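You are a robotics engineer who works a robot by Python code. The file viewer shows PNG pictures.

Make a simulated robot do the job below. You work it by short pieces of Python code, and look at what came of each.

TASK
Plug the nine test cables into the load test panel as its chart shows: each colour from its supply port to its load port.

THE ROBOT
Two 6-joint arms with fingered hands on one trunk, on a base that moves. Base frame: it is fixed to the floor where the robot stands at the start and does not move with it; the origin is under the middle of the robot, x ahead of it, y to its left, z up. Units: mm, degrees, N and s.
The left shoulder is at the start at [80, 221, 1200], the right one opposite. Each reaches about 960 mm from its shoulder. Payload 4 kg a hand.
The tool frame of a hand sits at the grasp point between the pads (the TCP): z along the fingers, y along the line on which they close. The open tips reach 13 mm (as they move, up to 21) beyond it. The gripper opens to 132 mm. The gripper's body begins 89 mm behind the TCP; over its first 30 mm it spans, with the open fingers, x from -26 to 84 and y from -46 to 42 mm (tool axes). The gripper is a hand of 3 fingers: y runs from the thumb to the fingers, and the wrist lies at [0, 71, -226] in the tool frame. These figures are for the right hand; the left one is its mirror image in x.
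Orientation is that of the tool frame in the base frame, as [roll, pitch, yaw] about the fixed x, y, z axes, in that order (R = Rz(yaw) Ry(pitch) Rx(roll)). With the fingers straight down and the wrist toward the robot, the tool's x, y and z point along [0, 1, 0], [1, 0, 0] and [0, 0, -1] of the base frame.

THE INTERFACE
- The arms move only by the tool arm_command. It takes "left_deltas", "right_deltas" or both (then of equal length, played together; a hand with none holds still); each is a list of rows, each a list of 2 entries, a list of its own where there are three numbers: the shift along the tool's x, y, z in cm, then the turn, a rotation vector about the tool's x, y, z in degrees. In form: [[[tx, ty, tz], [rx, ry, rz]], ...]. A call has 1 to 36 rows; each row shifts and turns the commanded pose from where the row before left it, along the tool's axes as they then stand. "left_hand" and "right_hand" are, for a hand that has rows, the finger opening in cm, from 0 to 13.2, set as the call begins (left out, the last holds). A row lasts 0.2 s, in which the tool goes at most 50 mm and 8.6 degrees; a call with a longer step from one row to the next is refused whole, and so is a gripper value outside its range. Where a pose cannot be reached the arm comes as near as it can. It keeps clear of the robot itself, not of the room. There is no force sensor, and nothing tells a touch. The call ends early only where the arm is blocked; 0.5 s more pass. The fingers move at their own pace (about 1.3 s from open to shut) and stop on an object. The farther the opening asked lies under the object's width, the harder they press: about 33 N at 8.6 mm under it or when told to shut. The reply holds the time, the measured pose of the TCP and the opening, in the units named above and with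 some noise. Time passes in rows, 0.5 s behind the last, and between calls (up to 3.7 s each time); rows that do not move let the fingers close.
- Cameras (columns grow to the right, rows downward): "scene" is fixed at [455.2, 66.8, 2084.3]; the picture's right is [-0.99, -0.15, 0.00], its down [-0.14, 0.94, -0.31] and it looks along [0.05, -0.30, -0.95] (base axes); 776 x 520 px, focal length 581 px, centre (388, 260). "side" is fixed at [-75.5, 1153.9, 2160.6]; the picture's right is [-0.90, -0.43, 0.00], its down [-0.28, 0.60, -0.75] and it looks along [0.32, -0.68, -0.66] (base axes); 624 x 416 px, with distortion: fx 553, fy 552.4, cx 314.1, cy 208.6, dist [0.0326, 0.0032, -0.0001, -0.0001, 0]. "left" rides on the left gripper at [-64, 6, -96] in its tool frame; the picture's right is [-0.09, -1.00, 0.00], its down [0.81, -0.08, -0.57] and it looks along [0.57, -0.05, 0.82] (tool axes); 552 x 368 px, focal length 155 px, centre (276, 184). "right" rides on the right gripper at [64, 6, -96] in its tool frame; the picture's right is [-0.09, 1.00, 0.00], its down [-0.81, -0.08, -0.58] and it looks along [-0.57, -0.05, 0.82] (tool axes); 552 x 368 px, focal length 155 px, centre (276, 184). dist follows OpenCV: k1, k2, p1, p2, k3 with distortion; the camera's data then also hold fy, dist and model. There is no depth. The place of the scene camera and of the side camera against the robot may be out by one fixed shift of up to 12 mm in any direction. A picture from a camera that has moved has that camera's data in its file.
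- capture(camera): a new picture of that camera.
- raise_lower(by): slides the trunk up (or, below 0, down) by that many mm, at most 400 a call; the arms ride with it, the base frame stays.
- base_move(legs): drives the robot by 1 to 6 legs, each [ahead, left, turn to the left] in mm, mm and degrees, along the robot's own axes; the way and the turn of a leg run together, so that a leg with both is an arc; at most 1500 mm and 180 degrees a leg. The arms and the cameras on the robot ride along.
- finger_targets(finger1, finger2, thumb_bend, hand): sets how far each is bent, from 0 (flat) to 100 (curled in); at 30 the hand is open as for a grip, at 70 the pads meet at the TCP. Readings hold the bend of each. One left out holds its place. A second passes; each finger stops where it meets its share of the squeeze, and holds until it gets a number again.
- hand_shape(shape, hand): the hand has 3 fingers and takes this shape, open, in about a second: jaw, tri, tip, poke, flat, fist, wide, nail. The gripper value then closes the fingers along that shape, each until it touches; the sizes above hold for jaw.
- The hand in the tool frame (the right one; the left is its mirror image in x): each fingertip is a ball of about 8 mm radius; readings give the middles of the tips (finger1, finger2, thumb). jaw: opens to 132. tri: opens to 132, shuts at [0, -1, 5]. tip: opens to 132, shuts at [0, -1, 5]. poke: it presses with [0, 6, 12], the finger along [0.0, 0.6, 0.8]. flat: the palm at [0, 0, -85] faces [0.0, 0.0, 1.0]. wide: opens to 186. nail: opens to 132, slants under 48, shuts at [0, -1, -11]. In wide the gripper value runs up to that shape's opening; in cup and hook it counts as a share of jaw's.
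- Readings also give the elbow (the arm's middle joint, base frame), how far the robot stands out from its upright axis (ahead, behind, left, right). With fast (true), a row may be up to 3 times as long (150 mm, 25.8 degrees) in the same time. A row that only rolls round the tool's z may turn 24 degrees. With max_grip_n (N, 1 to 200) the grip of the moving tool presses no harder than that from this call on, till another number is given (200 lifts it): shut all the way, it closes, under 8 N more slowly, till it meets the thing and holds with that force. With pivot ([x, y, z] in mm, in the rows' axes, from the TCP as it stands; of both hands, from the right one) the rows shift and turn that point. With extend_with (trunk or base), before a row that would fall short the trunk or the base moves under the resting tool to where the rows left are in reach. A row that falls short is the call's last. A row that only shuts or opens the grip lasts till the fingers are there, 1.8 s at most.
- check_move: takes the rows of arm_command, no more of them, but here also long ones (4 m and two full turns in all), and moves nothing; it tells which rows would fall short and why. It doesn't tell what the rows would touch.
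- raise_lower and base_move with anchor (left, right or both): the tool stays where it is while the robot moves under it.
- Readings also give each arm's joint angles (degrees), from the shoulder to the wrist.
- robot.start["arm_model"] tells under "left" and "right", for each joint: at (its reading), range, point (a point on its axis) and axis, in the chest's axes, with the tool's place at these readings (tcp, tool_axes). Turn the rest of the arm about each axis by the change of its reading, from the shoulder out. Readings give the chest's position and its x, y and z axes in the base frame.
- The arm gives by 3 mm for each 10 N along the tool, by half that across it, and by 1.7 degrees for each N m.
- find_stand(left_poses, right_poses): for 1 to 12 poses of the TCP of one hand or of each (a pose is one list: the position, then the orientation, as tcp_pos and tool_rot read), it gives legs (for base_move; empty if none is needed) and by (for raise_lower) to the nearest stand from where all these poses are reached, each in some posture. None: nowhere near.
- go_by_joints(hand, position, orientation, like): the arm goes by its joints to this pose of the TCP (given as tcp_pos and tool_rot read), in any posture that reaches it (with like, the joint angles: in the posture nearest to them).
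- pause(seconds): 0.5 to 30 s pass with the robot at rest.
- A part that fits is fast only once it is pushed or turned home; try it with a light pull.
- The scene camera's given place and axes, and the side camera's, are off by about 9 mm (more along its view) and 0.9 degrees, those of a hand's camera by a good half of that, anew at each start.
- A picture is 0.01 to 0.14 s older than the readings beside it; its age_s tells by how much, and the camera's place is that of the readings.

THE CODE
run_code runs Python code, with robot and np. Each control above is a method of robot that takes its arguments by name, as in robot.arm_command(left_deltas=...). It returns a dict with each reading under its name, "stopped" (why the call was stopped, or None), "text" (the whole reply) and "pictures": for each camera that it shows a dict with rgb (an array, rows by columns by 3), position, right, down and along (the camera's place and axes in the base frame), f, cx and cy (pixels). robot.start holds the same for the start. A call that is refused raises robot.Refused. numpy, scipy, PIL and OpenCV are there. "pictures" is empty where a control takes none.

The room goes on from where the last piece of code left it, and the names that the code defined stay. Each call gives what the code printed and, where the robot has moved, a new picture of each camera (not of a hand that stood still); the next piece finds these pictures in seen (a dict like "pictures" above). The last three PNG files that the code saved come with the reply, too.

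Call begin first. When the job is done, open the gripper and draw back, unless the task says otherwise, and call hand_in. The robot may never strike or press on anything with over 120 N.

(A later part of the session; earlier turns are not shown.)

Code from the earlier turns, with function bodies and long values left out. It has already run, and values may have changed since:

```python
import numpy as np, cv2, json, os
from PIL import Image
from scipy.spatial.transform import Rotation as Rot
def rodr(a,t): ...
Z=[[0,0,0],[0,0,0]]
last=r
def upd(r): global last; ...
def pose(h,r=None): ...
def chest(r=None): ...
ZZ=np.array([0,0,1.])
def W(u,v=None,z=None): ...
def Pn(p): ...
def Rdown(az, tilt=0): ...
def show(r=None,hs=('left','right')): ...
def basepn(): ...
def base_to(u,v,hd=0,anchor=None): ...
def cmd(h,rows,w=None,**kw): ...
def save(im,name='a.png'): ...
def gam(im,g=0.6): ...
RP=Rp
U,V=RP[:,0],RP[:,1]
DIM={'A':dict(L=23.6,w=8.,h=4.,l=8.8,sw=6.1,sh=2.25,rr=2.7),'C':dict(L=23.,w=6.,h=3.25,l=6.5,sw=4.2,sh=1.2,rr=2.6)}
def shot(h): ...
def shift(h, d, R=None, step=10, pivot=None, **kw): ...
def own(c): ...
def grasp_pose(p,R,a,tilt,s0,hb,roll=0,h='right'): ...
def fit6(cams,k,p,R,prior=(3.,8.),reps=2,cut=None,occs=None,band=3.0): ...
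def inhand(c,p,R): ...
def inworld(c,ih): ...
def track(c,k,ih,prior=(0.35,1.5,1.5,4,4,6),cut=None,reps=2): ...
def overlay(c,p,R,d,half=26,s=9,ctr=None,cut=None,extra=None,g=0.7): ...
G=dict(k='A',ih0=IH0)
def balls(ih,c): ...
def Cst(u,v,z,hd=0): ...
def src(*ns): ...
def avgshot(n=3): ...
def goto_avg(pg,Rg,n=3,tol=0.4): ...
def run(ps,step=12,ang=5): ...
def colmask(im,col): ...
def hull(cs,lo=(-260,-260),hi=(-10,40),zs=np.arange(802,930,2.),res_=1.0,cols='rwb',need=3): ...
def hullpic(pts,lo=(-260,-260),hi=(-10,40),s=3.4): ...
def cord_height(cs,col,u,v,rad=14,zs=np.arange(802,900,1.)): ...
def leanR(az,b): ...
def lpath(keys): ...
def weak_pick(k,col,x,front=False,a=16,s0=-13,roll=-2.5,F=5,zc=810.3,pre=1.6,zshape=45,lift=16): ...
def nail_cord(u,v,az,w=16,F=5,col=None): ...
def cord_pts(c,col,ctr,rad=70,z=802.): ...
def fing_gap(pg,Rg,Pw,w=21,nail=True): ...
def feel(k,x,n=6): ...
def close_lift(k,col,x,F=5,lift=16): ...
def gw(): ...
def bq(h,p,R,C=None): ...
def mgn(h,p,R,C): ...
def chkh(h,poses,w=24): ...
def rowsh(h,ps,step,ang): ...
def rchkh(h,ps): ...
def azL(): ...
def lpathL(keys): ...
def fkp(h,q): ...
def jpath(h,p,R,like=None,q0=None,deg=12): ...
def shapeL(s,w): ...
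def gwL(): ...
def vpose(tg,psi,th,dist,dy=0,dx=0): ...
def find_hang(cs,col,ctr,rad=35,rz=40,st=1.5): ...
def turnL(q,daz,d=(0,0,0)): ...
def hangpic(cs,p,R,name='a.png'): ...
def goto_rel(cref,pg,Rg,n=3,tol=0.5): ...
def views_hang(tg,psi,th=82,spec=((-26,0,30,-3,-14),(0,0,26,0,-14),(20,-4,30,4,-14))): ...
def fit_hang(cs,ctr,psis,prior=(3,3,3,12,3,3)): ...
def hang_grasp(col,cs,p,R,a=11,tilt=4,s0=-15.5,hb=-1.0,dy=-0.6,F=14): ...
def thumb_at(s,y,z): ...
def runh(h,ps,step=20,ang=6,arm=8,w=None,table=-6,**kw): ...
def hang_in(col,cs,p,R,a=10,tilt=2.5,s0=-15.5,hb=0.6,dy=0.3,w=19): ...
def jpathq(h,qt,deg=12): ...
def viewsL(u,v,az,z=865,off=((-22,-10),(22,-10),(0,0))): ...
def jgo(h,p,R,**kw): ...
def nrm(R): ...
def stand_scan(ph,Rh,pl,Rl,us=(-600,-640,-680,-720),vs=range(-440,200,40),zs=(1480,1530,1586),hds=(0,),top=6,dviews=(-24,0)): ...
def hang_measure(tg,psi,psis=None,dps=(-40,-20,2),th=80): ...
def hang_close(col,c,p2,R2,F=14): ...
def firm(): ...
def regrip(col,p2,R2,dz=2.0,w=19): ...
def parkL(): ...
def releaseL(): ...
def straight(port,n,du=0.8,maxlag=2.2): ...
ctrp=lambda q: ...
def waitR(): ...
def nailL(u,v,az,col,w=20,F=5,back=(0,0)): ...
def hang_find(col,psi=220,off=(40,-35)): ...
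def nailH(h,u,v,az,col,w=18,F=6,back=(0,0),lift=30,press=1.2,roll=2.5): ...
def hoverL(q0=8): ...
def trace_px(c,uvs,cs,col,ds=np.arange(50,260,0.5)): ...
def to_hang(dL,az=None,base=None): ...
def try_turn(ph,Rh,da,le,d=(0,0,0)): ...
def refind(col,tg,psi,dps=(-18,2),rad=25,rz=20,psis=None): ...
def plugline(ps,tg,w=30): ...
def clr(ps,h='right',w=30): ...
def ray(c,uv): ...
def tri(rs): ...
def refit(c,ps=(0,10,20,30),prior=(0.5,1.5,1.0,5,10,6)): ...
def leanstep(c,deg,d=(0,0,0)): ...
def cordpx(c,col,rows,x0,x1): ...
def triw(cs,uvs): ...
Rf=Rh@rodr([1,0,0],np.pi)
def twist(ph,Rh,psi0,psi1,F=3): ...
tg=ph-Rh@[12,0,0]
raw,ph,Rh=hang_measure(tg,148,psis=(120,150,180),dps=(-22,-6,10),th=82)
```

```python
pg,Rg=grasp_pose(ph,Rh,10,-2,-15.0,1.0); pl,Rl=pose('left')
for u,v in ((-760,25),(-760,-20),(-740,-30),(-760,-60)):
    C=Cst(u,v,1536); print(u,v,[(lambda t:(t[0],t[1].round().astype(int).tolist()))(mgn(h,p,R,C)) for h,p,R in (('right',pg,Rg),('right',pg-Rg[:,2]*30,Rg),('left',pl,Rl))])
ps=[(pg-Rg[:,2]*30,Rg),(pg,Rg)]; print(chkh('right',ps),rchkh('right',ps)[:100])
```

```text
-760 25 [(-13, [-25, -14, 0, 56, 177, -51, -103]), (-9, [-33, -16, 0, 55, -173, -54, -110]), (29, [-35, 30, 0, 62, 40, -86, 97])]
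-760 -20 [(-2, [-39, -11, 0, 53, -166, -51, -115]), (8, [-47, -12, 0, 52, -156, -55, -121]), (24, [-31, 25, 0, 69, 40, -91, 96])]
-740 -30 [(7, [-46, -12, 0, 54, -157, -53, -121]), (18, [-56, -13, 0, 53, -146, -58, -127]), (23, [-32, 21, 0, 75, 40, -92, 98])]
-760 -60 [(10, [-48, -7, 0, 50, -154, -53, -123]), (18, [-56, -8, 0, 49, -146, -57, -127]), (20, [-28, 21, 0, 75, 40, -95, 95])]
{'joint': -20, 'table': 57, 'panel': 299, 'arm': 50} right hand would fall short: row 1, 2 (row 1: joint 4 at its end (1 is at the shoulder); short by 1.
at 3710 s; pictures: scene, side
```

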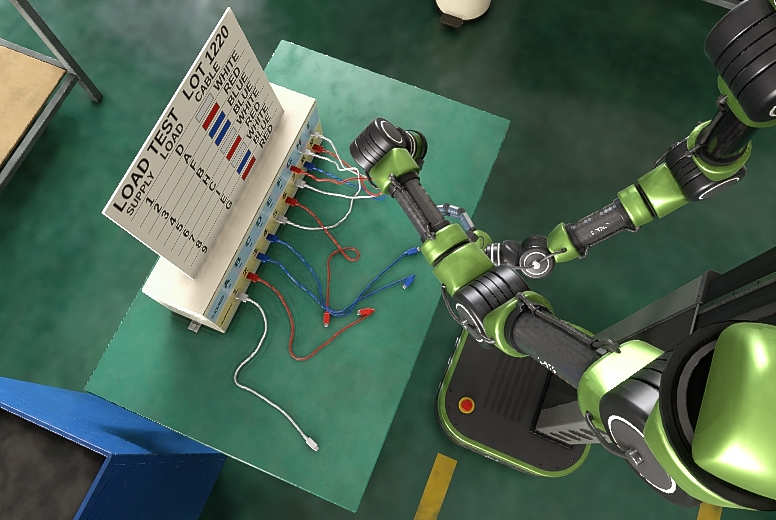

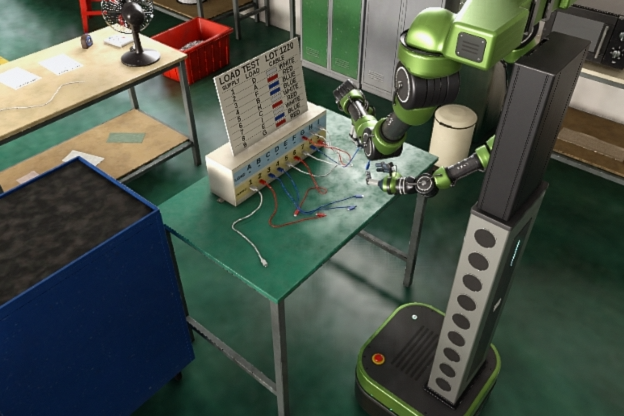

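```python
runh('right',[vpose(tg,150,82,75,0,-12)],step=15); pr,Rr=pose('right'); base_to(-760,-45,anchor='both'); show()
T=rodr(V,np.radians(12)); pl,Rl=pose('left'); pn,Rn=tg+T@(pl-tg),T@Rl; print(Pn(pn),Rn[:,2]@RP,mgn('left',pn,Rn,chest()))
runh('left',[(pn,Rn)],step=6,ang=3); upd(robot.pause(seconds=8))
vs_=[vpose(tg,160+dp,82,32,0,-14) for dp in (-22,-6,12)]; o=chkh('right',vs_); t_=rchkh('right',vs_); print(o,t_[:100])
if o['joint']>2 and 'every row' in t_: raw,ph,Rh=hang_measure(tg,160,psis=(140,165,190),dps=(-22,-6,12),th=82)
```

```text
t 3713.3 stopped None base [24.6, -260.0, -15.0] chest [28.5, -257.5, 1536.7]
  left panel [-255.83 -142.05  976.4 ] rot [180.0, 0.0, 138.1] w 0.0 q [-29.2, 21.9, 0.0, 74.4, 40.0, -93.2, 95.8]
  right panel [-376.55  -77.05  923.1 ] rot [135.7, -74.4, 0.6] w 30.4 q [-71.7, -12.2, 0.0, 76.5, -87.6, -57.0, -160.2]
[-242.81 -142.05  964.14] [-0.21  0.   -0.98] (20, array([-26.1 ,  33.27,   0.  ,  51.82,  45.55, -94.97,  93.29]))
{'joint': 12, 'table': 93, 'panel': 310, 'arm': 76} every row is in reach
right fingertips at the last pose, as now bent (base frame): [[411.0, -451.0, 
1.162 [-306.4 -117.6  896.5] axis [ 0.06 -0.05 -1.  ] normal 139
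1.362 [-301.8 -115.4  896.9] axis [ 0.3  -0.03 -0.95] normal 215
1.412 [-303.3 -117.2  897.8] axis [ 0.2  -0.04 -0.98] normal 220
at 3727 s; pictures: scene, right, left, side, b.png
```

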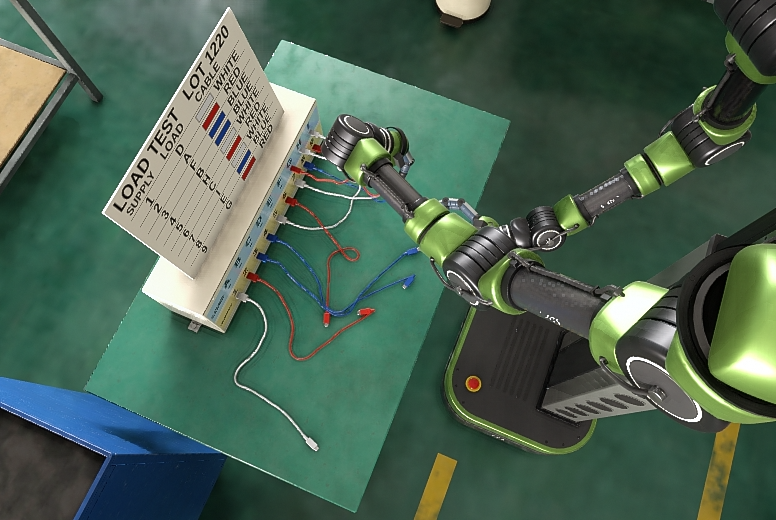

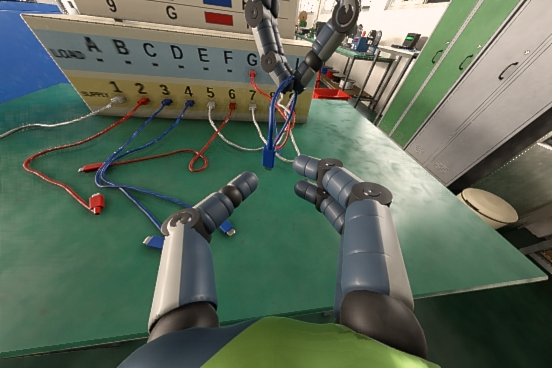

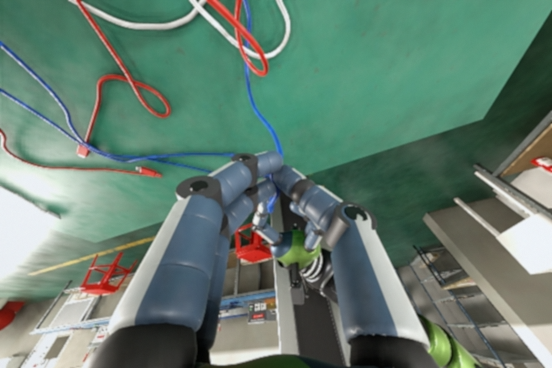

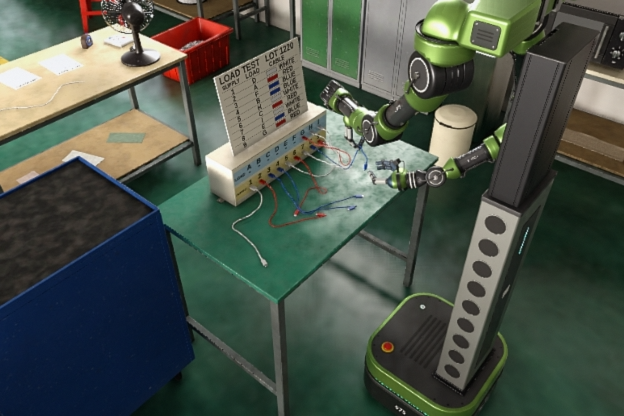

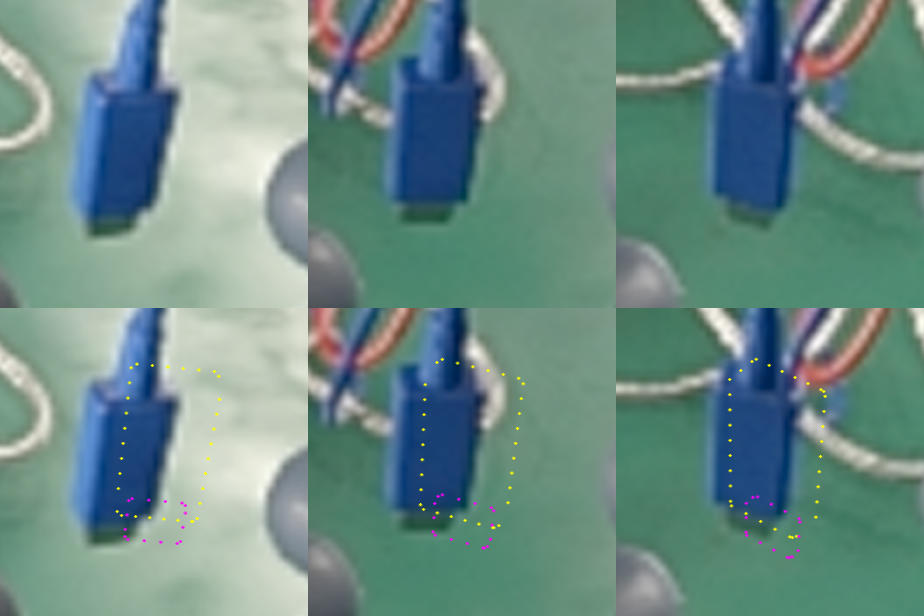

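```python
ct,s_=find_hang(raw,'b',tg,rad=20,rz=16,st=1.0); print(Pn(ct),s_); ph,Rh=fit_hang(raw,ct+ZZ*2,(140,165,190),prior=(4,4,4,15,10,10)); hangpic(raw,ph,Rh,'b.png')
pg,Rg=grasp_pose(ph,Rh,10,-2,-15.0,1.0); ps=[(pg-Rg[:,2]*30,Rg),(pg,Rg)]; print(chkh('right',ps),mgn('right',pg,Rg,chest()))
```

```text
[-296.66 -116.36  896.34] 0.8410245020802682
1.048 [-298.8 -115.4  892.3] axis [ 0.12 -0.01 -0.99] normal 158
1.075 [-298.7 -115.5  892.1] axis [ 0.12 -0.01 -0.99] normal 157
1.085 [-298.6 -115.5  892.1] axis [ 0.12 -0.02 -0.99] normal 157
{'joint': 25, 'table': 54, 'panel': 284, 'arm': 49} (25, array([ -50.92,   -3.8 ,    0.  ,   47.9 , -138.54,  -55.35, -129.03]))
at 3727 s; pictures: b.png
```

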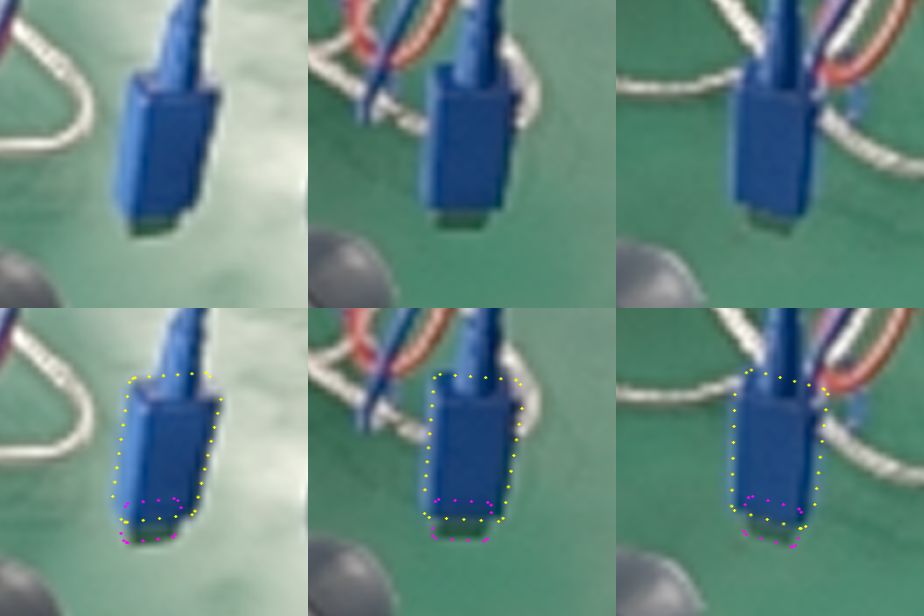

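```python
tg=ph-Rh@[12,0,0]; ex=[vpose(tg,176,84,30,3,-12),vpose(tg,150,84,30,0,-14),vpose(tg,122,84,30,-3,-12)]; o=chkh('right',ex); t_=rchkh('right',ex); print(o,t_[:100],plugline(ex,tg))
if o['joint']>2 and 'every row' in t_:
    raw2=[]
    for e_ in ex: runh('right',[e_]); raw2.append(avgshot(3))
    for cs_ in (raw2,raw+raw2):
        p_,R_,x,e=fit6(cs_,'C',ph,Rh,prior=(4,4,4,15,10,10),occs=[own(q) for q in cs_],reps=2); print(Pn(p_),R_[:,0]@RP,nrm(R_),x,e)
    hangpic(raw2,p_,R_,'b.png')
```

```text
{'joint': -11, 'table': 87, 'panel': 283, 'arm': 68} every row is in reach
right fingertips at the last pose, as now bent (base frame): [[428.0, -423.0,  [27. 25. 23.]
at 3727 s; pictures: scene, side
```

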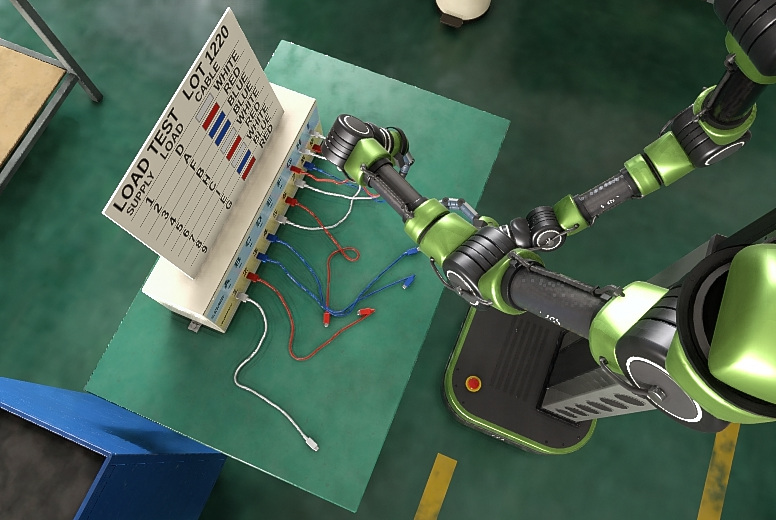

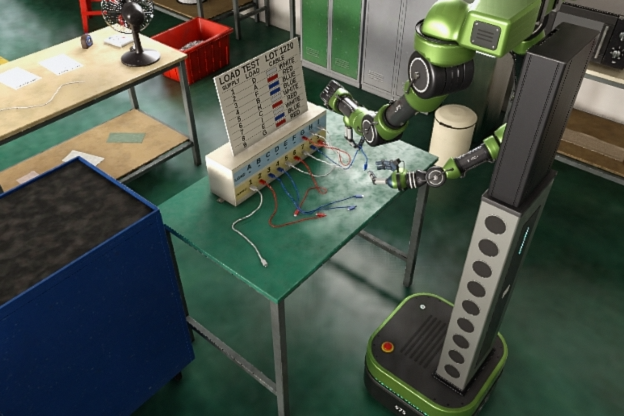

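```python
spec=[(174,84,30,3,-12),(160,84,30,0,-14),(146,84,30,0,-14),(130,80,30,-3,-12)]; ex=[vpose(tg,*s_) for s_ in spec]; print([mgn('right',*e_,chest()) for e_ in ex]); o=chkh('right',ex); t_=rchkh('right',ex); print(o,t_[:100],plugline(ex,tg))
if o['joint']>2 and 'every row' in t_:
    raw2=[]
    for e_ in ex: runh('right',[e_]); raw2.append(avgshot(3))
    for cs_ in (raw2,raw+raw2):
        p_,R_,x,e=fit6(cs_,'C',ph,Rh,prior=(4,4,4,15,10,10),occs=[own(q) for q in cs_],reps=2); print(Pn(p_),R_[:,0]@RP,nrm(R_),x,e)
    hangpic(raw2,p_,R_,'b.png')
```

```text
[(3, array([ -41.46,  -22.01,    0.  ,   78.73, -160.96,  -20.17, -108.91])), (24, array([ -55.85,  -15.29,    0.  ,   73.54, -110.81,  -36.59, -147.62])), (18, array([ -61.12,   -6.59,    0.  ,   65.87,  -95.84,  -52.4 , -154.45])), (15, array([ -60.77,    3.36,    0.  ,   58.81,  -83.55,  -64.13, -156.72]))]
{'joint': 3, 'table': 87, 'panel': 293, 'arm': 69} every row is in reach
right fingertips at the last pose, as now bent (base frame): [[426.0, -428.0,  [27. 25. 25. 23.]
[-299.92 -114.64  893.35] [ 0.12 -0.02 -0.99] 157.91323009123863 [-1.19 -0.38  1.2   0.26  0.25  0.37] 1.0942922690307708
[-299.52 -114.99  892.97] [ 0.12 -0.02 -0.99] 157.89504558996123 [-0.76 -0.17  0.77  0.28  0.35  0.29] 1.0812575405896279
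at 3732 s; pictures: scene, right, side, b.png
```

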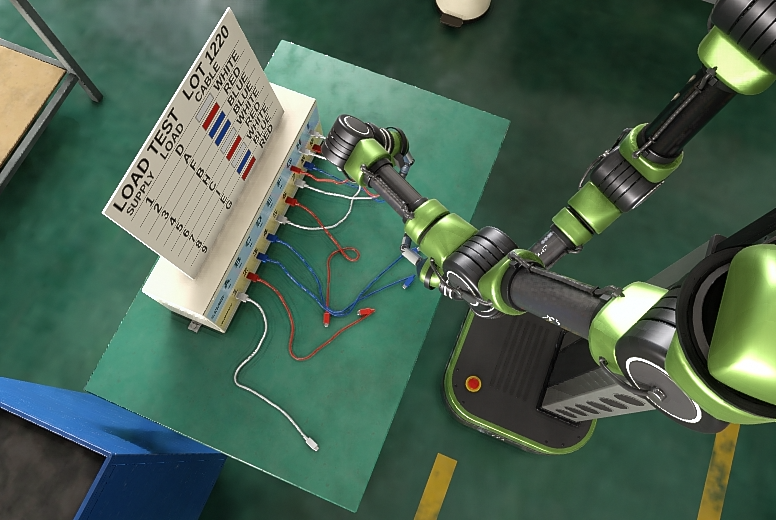

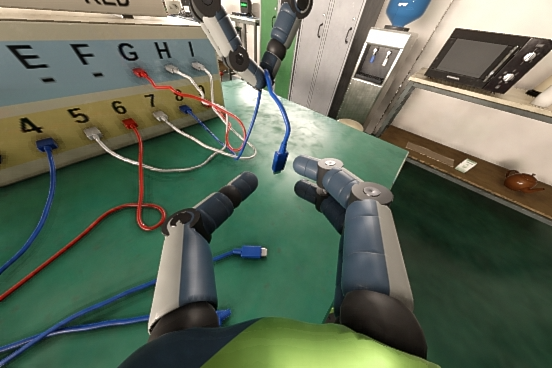

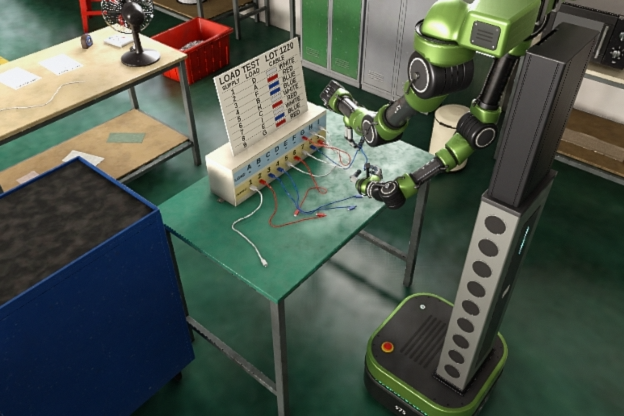

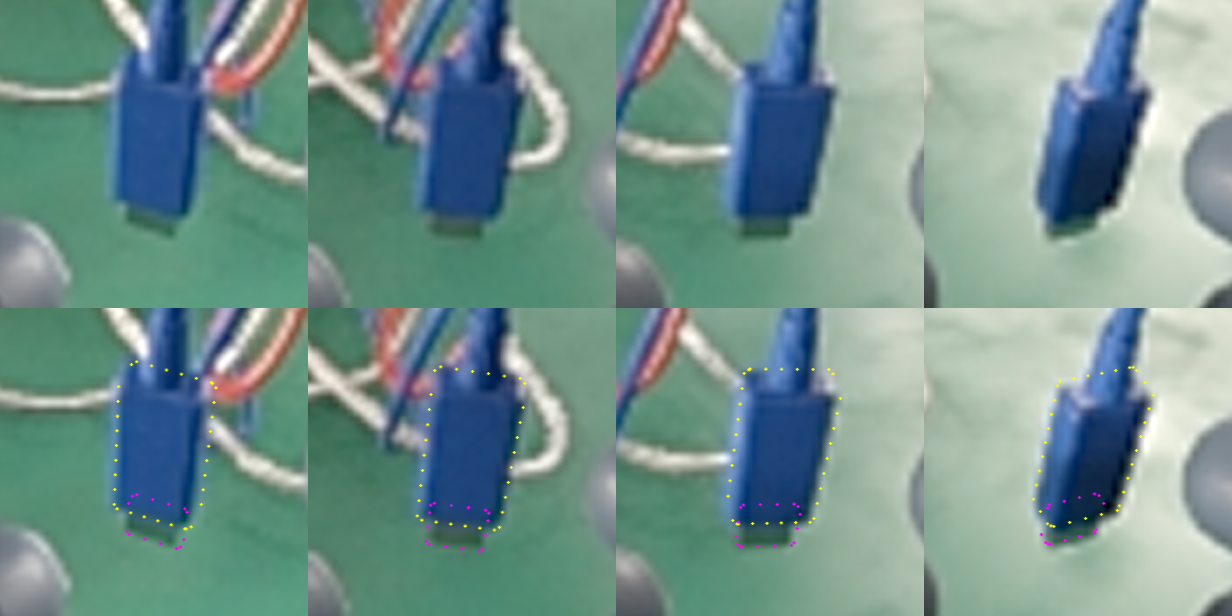

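```python
ph,Rh=p_,R_; runh('right',[vpose(tg,148,86,34,0,-8)]); c,p2,R2=hang_in('b',raw+raw2,ph,Rh,tilt=-2,s0=-15.0,hb=1.0,dy=0.6)
```

```text
refit [ 0.47  0.07 -0.11 -1.33  1.19  0.73] 1.19
err [ 0.85  0.82 -0.06  0.2   0.25  0.1 ] moved [ 0.04 -0.19  0.2  -3.06  0.55 -0.21] 1.5 balls [-36.4   12.76   1.19 -11.89  18.22   0.18 -18.   -19.76  -0.57]
at 3740 s; pictures: scene, right, side, a.png
```

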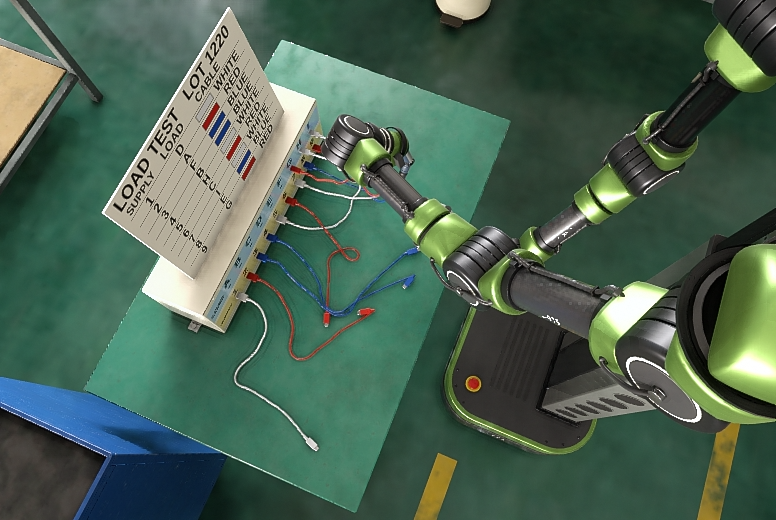

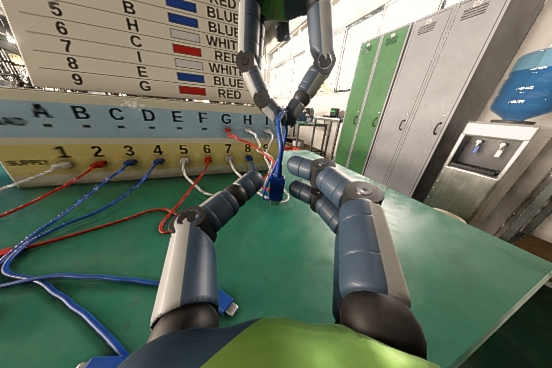

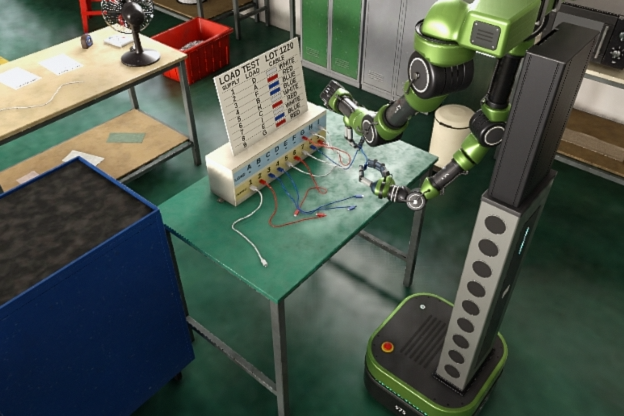

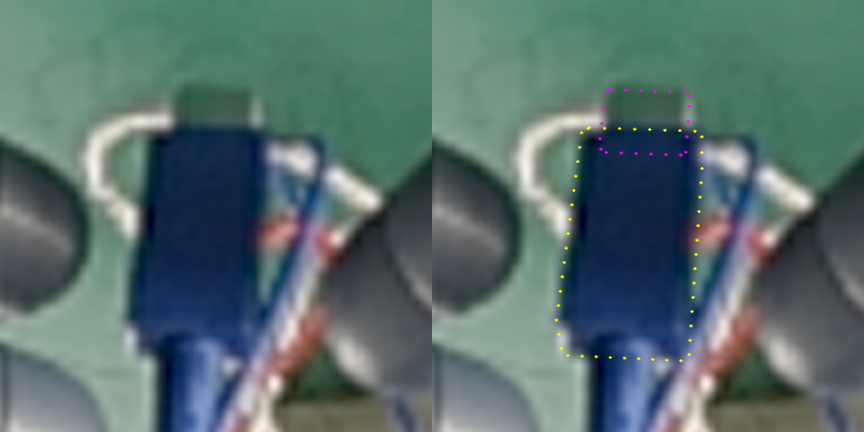

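```python
shift('right',R2@[0,0.3,1.1]); c=avgshot(3); p2,R2,x,e=fit6([c],'C',p2,R2,prior=(0.7,1.5,0.7,2,2,2),occs=[own(c)],reps=1); print(balls(inhand(c,p2,R2),c).ravel()); hang_close('b',c,p2,R2); im1=np.array(Image.open('a.png')); firm(); save(np.vstack([im1,np.array(Image.open('a.png'))]))
```

```text
[-36.16  15.52   0.64 -11.36  19.54   1.26 -19.57 -17.99  -0.76]
w 4.0 4.0 fit [-0.12  2.91 -0.73  0.53 -0.46  5.44] 1.25 balls [-33.34  10.32  -0.36  -9.43  12.27   1.3  -20.97 -11.71   1.67] tips [ 11.8  10.9   6.3 -12.2  12.3   5.8  -0.1 -11.3   3.5]
3.5 3.1 [ 0.17  0.34 -0.12  2.01  1.4   2.5 ] 1.21 [-33.44  10.28  -1.32 -10.08  11.58   0.45 -21.7  -11.28   1.83]
at 3744 s; pictures: scene, right, side, a.png
```

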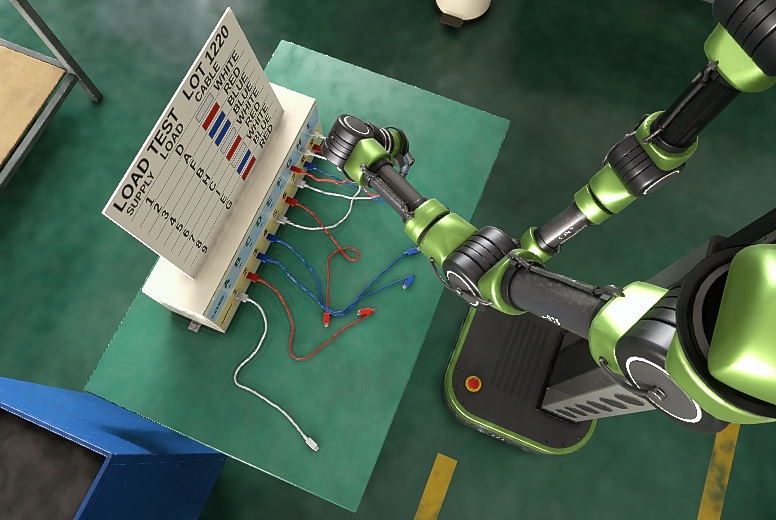

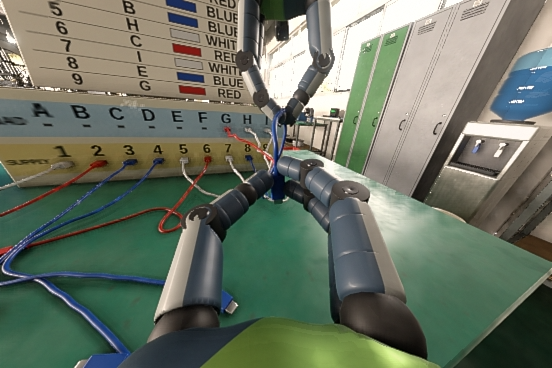

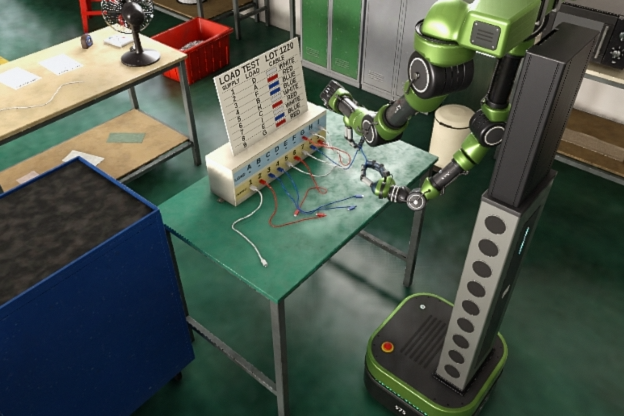

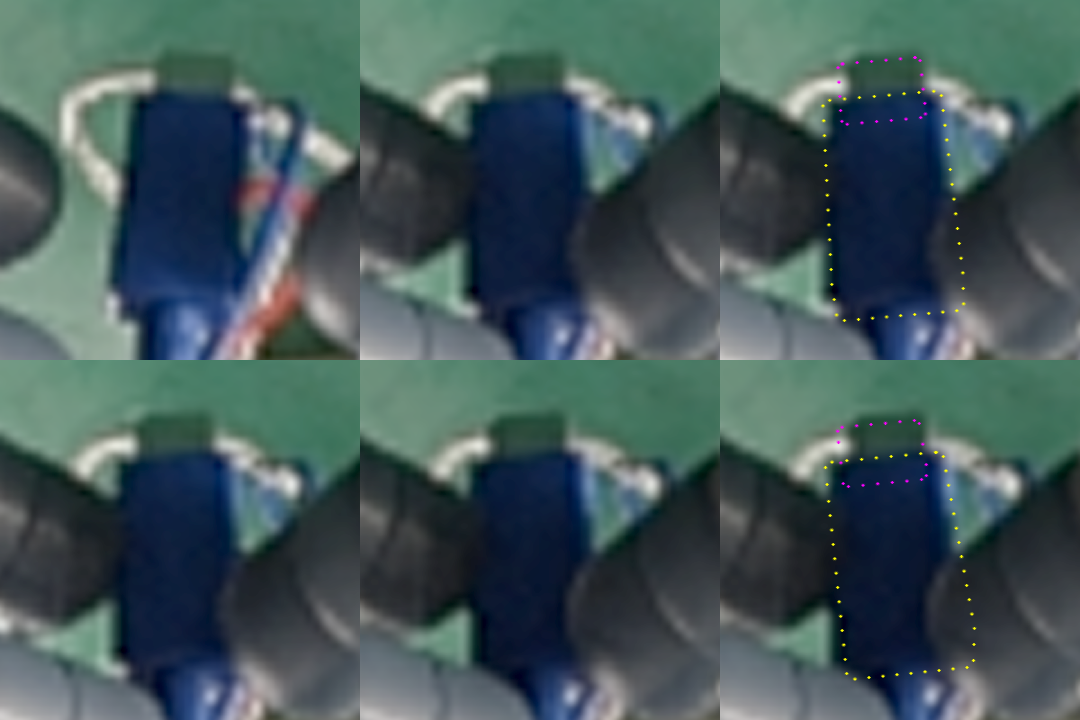

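```python
def fixcrop(c,s=9,x=(254,302),y=(166,214)): return gam(cv2.resize(c['rgb'][y[0]:y[1],x[0]:x[1]],None,fx=s,fy=s,interpolation=cv2.INTER_CUBIC),0.6)[::-1,::-1]
cs_=[shot('right')]; upd(robot.pause(seconds=10)); cs_.append(shot('right')); print(gw(),last['right_fingertips']); cmd('right',[Z,Z],max_grip_n=20); upd(robot.pause(seconds=4)); cs_.append(shot('right')); print(gw(),last['right_fingertips']); cmd('right',[Z,Z],max_grip_n=14); cs_.append(shot('right')); print(gw(),last['right_fingertips'])
save(np.hstack([fixcrop(q,7) for q in cs_]))
```

```text
3.1 [[12.2, 10.2, 6.4], [-11.2, 11.9, 6.3], [-0.1, -11.1, 3.6]]
3.5 [[12.2, 10.2, 6.4], [-11.3, 12.6, 6.3], [-0.4, -10.2, 4.0]]
3.8 [[12.2, 10.2, 6.4], [-11.3, 12.6, 6.3], [-0.4, -10.2, 4.0]]
at 3760 s; pictures: scene, side, a.png
```

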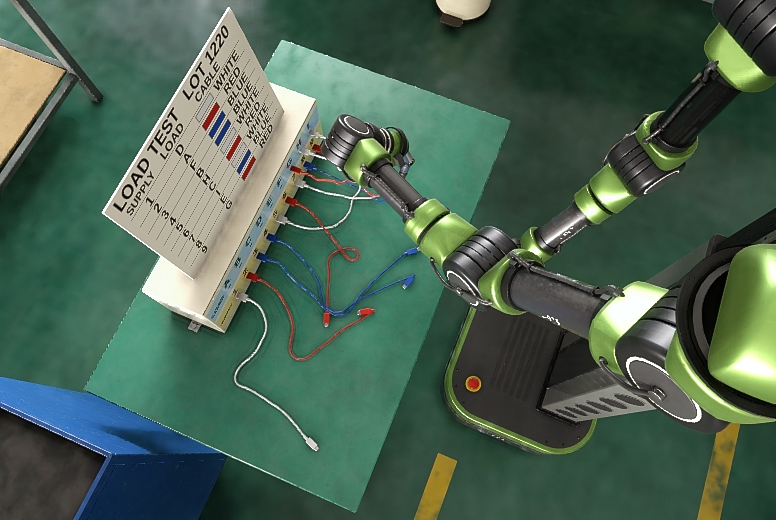

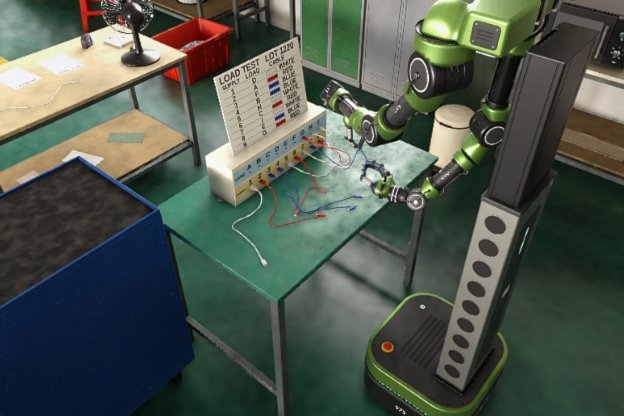

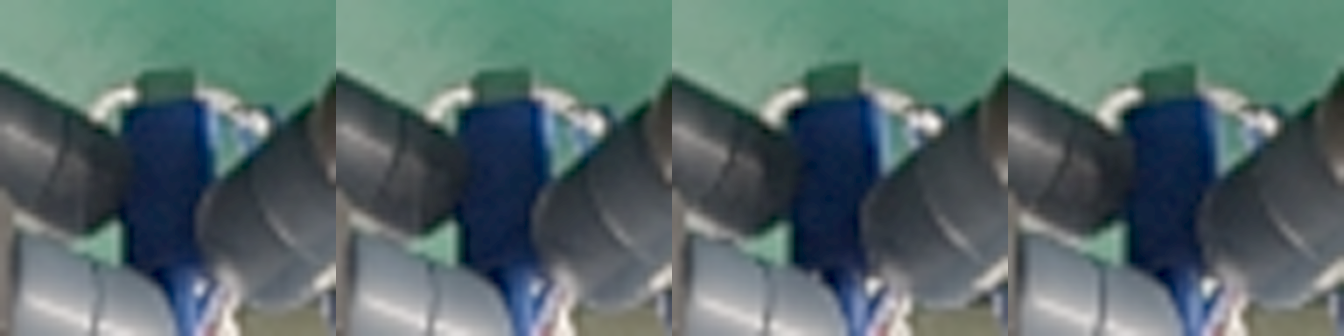

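```python
c3=cs_[-1]; ih,x,e=track(c3,'C',G['ih'],prior=(0.5,1.5,0.8,3,3,5)); print(x,e,balls(ih,c3).ravel()); G['ih']=G['fit']=ih
pl,Rl=pose('left'); runh('left',[(pl+RP@[8,-3,-40],Rl)],step=8); ca=shot('right'); releaseL(); cb=shot('right'); parkL(); cc=shot('right')
save(np.hstack([cv2.resize(q['rgb'][60:240,200:350],None,fx=2.8,fy=2.8,interpolation=cv2.INTER_CUBIC) for q in (ca,cb,cc)]))
```

```text
[ 0.36  0.57 -0.05 -0.72  0.05  0.17] 1.2317069729801506 [-33.77   9.8   -1.17 -10.29  11.7    0.67 -21.75 -10.93   1.38]
3.1
{'joint': 18, 'table': 162, 'panel': 125, 'arm': 76} [-320.  404. 1033.] lowest 978.0
at 3771 s; pictures: scene, left, side, b.png, a.png
```

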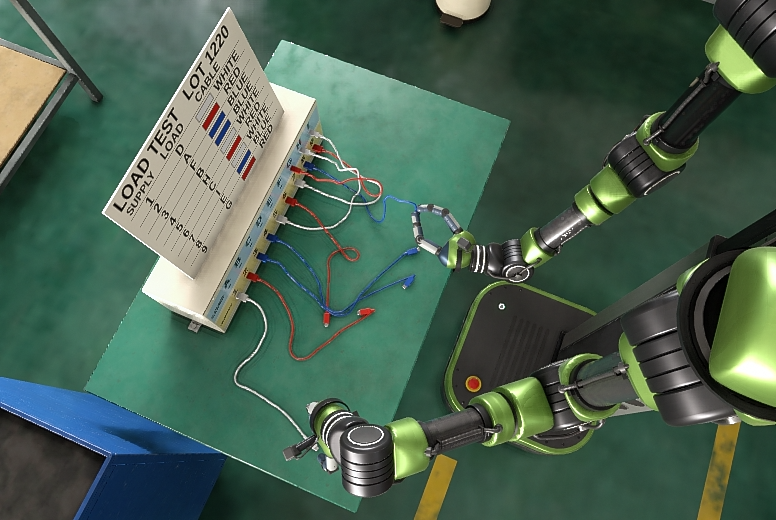

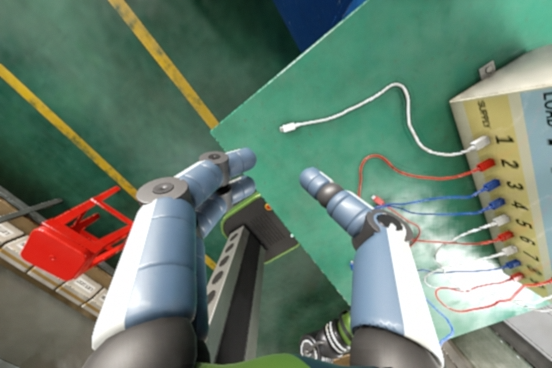

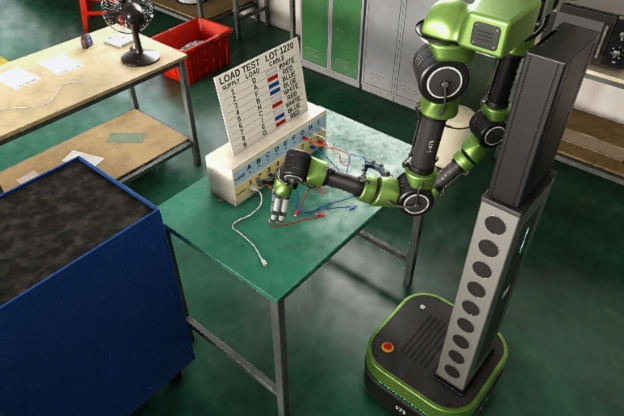

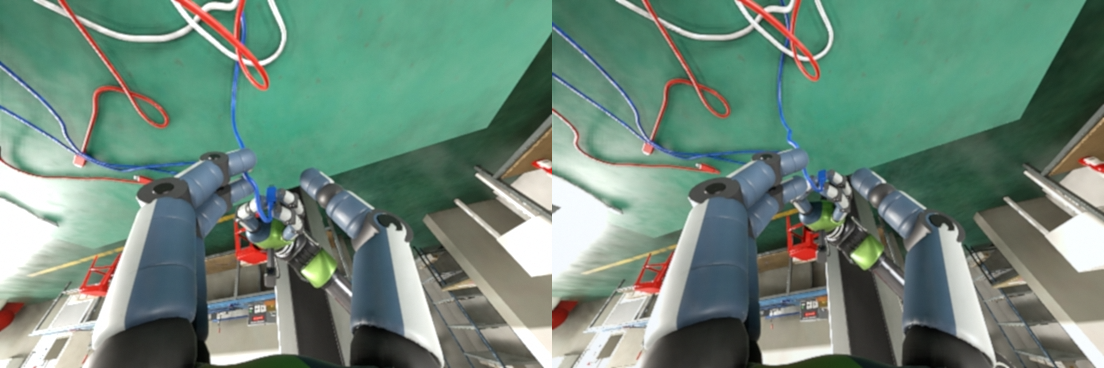

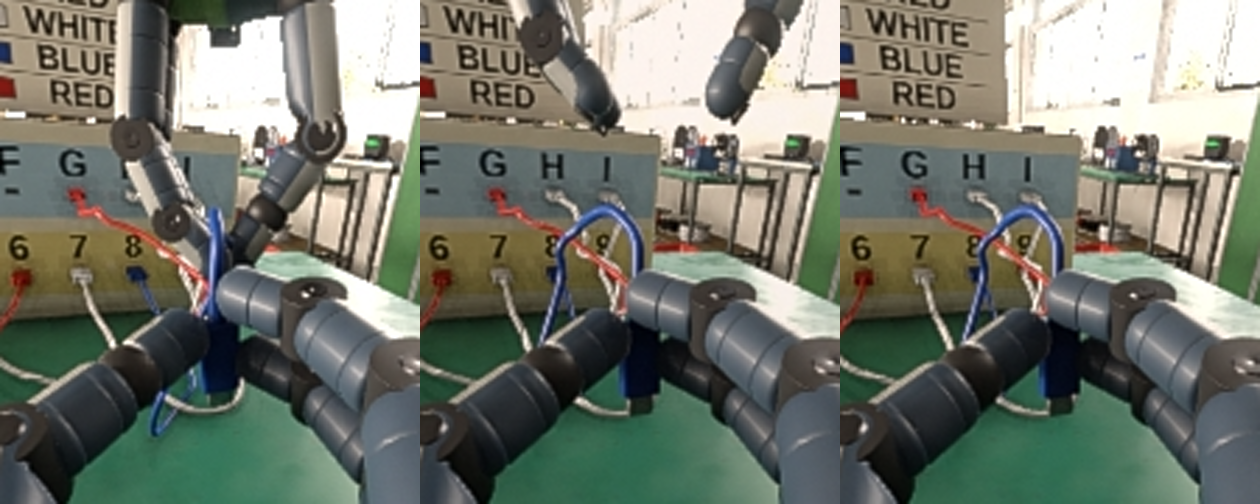

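```python
def jmove(p1,R1,k=0.35,lift=8,step=10):
    p0=pose('right')[0]; ps,qt=jpath('right',p1,R1); n=len(ps)
    ps=[((1-k)*(p0+(p1-p0)*(i+1)/n)+k*p+ZZ*lift*np.sin(np.pi*(i+1)/n),R) for i,(p,R) in enumerate(ps)]; o=chkh('right',ps); t_=rchkh('right',ps); print(qt.round(),o,t_[:22]); assert o['joint']>3 and 'every row' in t_
    runh('right',ps,step=step,ang=5)
cs_=[cc]; jmove(W(-255,-85,905),leanR(275,25)); cs_.append(shot('right')); print(gw())
base_to(-740,60,anchor='right'); run(lpath([(-235,-40,912,255,22),(-215,0,918,230,16)]),step=10,ang=5)
upd(robot.raise_lower(by=float(1586-last['chest position'][2]),anchor='right')); base_to(-595,120,anchor='right'); cs_.append(shot('right')); print(gw(),basepn())
for q in cs_: ih,x,e=track(q,'C',G['ih'],prior=(0.5,1.5,0.8,4,4,6)); print(x,round(e,2),balls(ih,q).ravel())
save(np.hstack([fixcrop(q,8) for q in cs_]))
```

```text
[ -33.   -8.    0.   91.  -54.  -33. -120.] {'joint': 25, 'table': 55, 'panel': 215, 'arm': 208} every row is in reach

3.2
3.2 (array([-596.03,  121.65]), np.float64(0.009263654959488221))
[ 0.52  0.07  1.44 -3.77 -2.46 -4.49] 1.06 [-34.64   5.09   0.26 -11.74  11.56   0.05 -21.8  -10.37   1.05]
[-0.28  1.45 -0.77 -2.69  4.5  -1.46] 0.95 [-33.5    4.98  -0.56 -10.41  10.17   1.9  -21.75 -11.15   1.95]
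[ 0.71  0.43  1.51 -7.74 -4.37 -4.11] 1.16 [-34.74   4.84   1.39 -11.81  11.18   0.78 -22.   -10.71   0.67]
at 3789 s; pictures: scene, right, left, side, a.png
```

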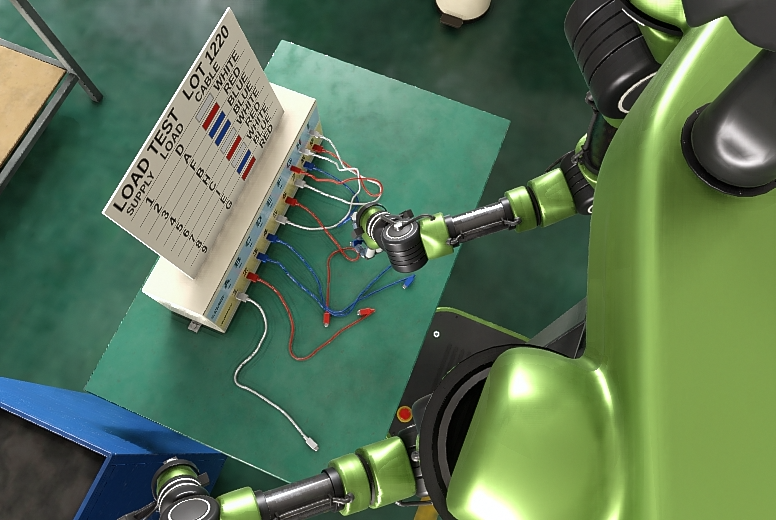

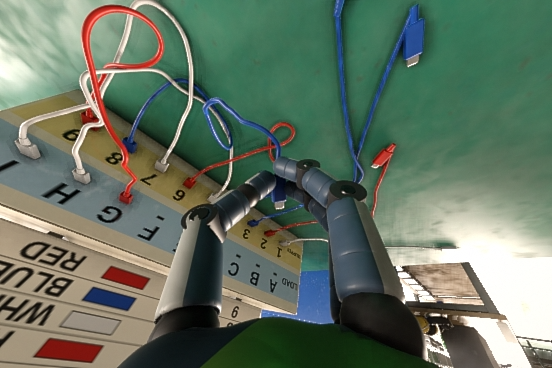

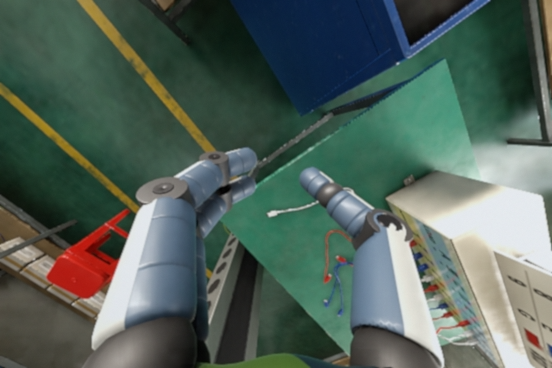

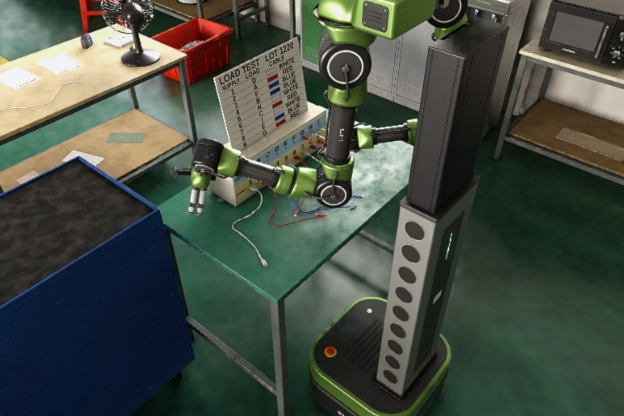

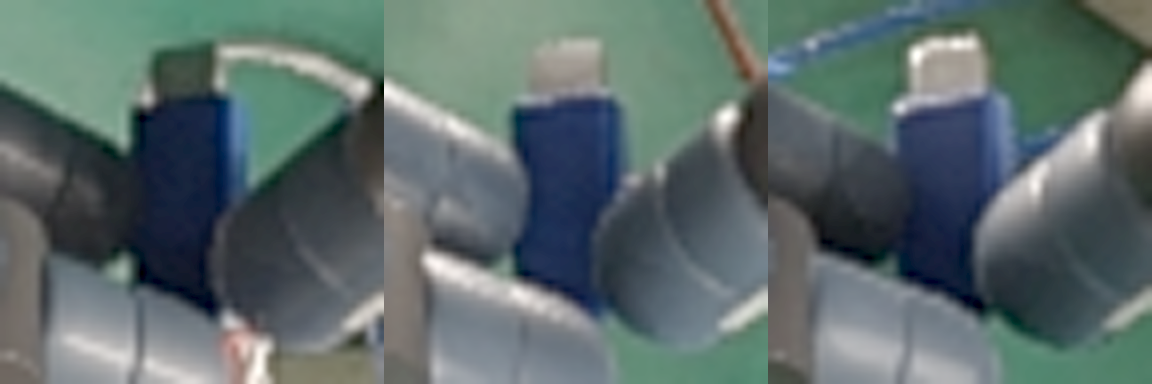

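```python
def refit2(cs,ih0,ps=(0,-12,-24),rs=(0,-12),prior=(0.7,1.5,1.5,8,8,6),top=4):
    out=[]; oc=[own(q) for q in cs]
    for pt in ps:
      for ro in rs:
        p,R=ih0; T=rodr([0,1,0],np.radians(pt))@rodr([1,0,0],np.radians(ro)); piv=np.array([-16,0,0.]); ih_=(p+R@piv-R@T@piv,R@T)
        cc_=[dict(q,position=q['tR'].T@(q['position']-q['tp']),right=q['tR'].T@q['right'],down=q['tR'].T@q['down'],along=q['tR'].T@q['along']) for q in cs]
        p2,R2,x,e=fit6(cc_,'C',*ih_,prior=prior,occs=oc,reps=2); out.append((e,(p2,R2)))
    out.sort(key=lambda t:t[0])
    for e,ih in out[:top]: print(round(e,3),np.r_[ih0[1].T@(ih[0]-ih0[0]),np.degrees(Rot.from_matrix(ih0[1].T@ih[1]).as_rotvec())],balls(ih,cs[-1]).ravel())
    return out[0][1]
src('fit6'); ih=refit2(cs_[1:],G['ih']); print(last['right_fingertips'])
save(np.hstack([overlay(q,*inworld(q,ih),DIM['C'],half=22,s=10) for q in cs_[1:]]))
```

```text
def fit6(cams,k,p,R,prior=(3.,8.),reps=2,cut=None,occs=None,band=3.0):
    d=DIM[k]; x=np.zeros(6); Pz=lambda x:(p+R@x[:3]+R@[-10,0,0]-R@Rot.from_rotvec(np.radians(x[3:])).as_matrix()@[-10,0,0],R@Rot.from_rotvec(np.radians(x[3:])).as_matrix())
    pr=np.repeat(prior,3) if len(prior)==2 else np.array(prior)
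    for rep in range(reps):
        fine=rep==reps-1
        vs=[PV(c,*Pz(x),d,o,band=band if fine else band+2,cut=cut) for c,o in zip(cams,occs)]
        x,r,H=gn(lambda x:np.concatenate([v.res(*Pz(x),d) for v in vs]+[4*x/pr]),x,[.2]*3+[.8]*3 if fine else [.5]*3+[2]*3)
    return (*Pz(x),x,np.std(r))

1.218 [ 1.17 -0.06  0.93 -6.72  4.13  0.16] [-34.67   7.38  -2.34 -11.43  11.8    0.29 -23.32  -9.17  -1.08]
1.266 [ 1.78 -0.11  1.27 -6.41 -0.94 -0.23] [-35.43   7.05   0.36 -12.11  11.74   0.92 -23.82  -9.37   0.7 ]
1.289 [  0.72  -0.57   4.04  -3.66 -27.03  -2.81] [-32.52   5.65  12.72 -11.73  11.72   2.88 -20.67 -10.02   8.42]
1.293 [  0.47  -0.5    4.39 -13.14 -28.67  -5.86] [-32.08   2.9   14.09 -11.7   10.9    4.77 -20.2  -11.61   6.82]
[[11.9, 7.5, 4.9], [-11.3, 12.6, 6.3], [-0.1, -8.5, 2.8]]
at 3789 s; pictures: a.png
```

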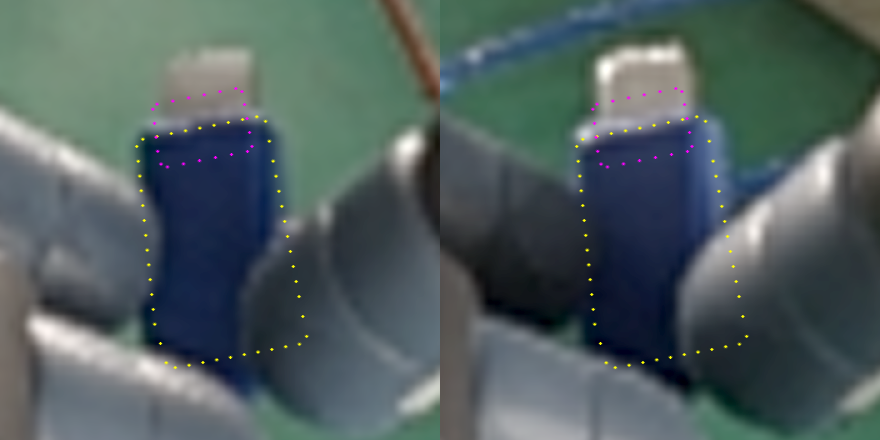

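```python
base_to(-760,0,anchor='right'); upd(robot.raise_lower(by=float(1536-last['chest position'][2]),anchor='right'))
run(lpath([(-240,-50,905,255,22),(-275,-90,890,278,28)]),step=10,ang=5); jmove(W(-335,-120,865),Rdown(326,58)); c3=shot('right'); print(gw()); save(cv2.resize(c3['rgb'][0:280,120:440],None,fx=3,fy=3,interpolation=cv2.INTER_CUBIC))
```

```text
[ -45.  -18.    0.   82.  -87.  -30. -146.] {'joint': 26, 'table': 43, 'panel': 244, 'arm': 251} every row is in reach

2.9
at 3802 s; pictures: scene, right, left, side, a.png
```

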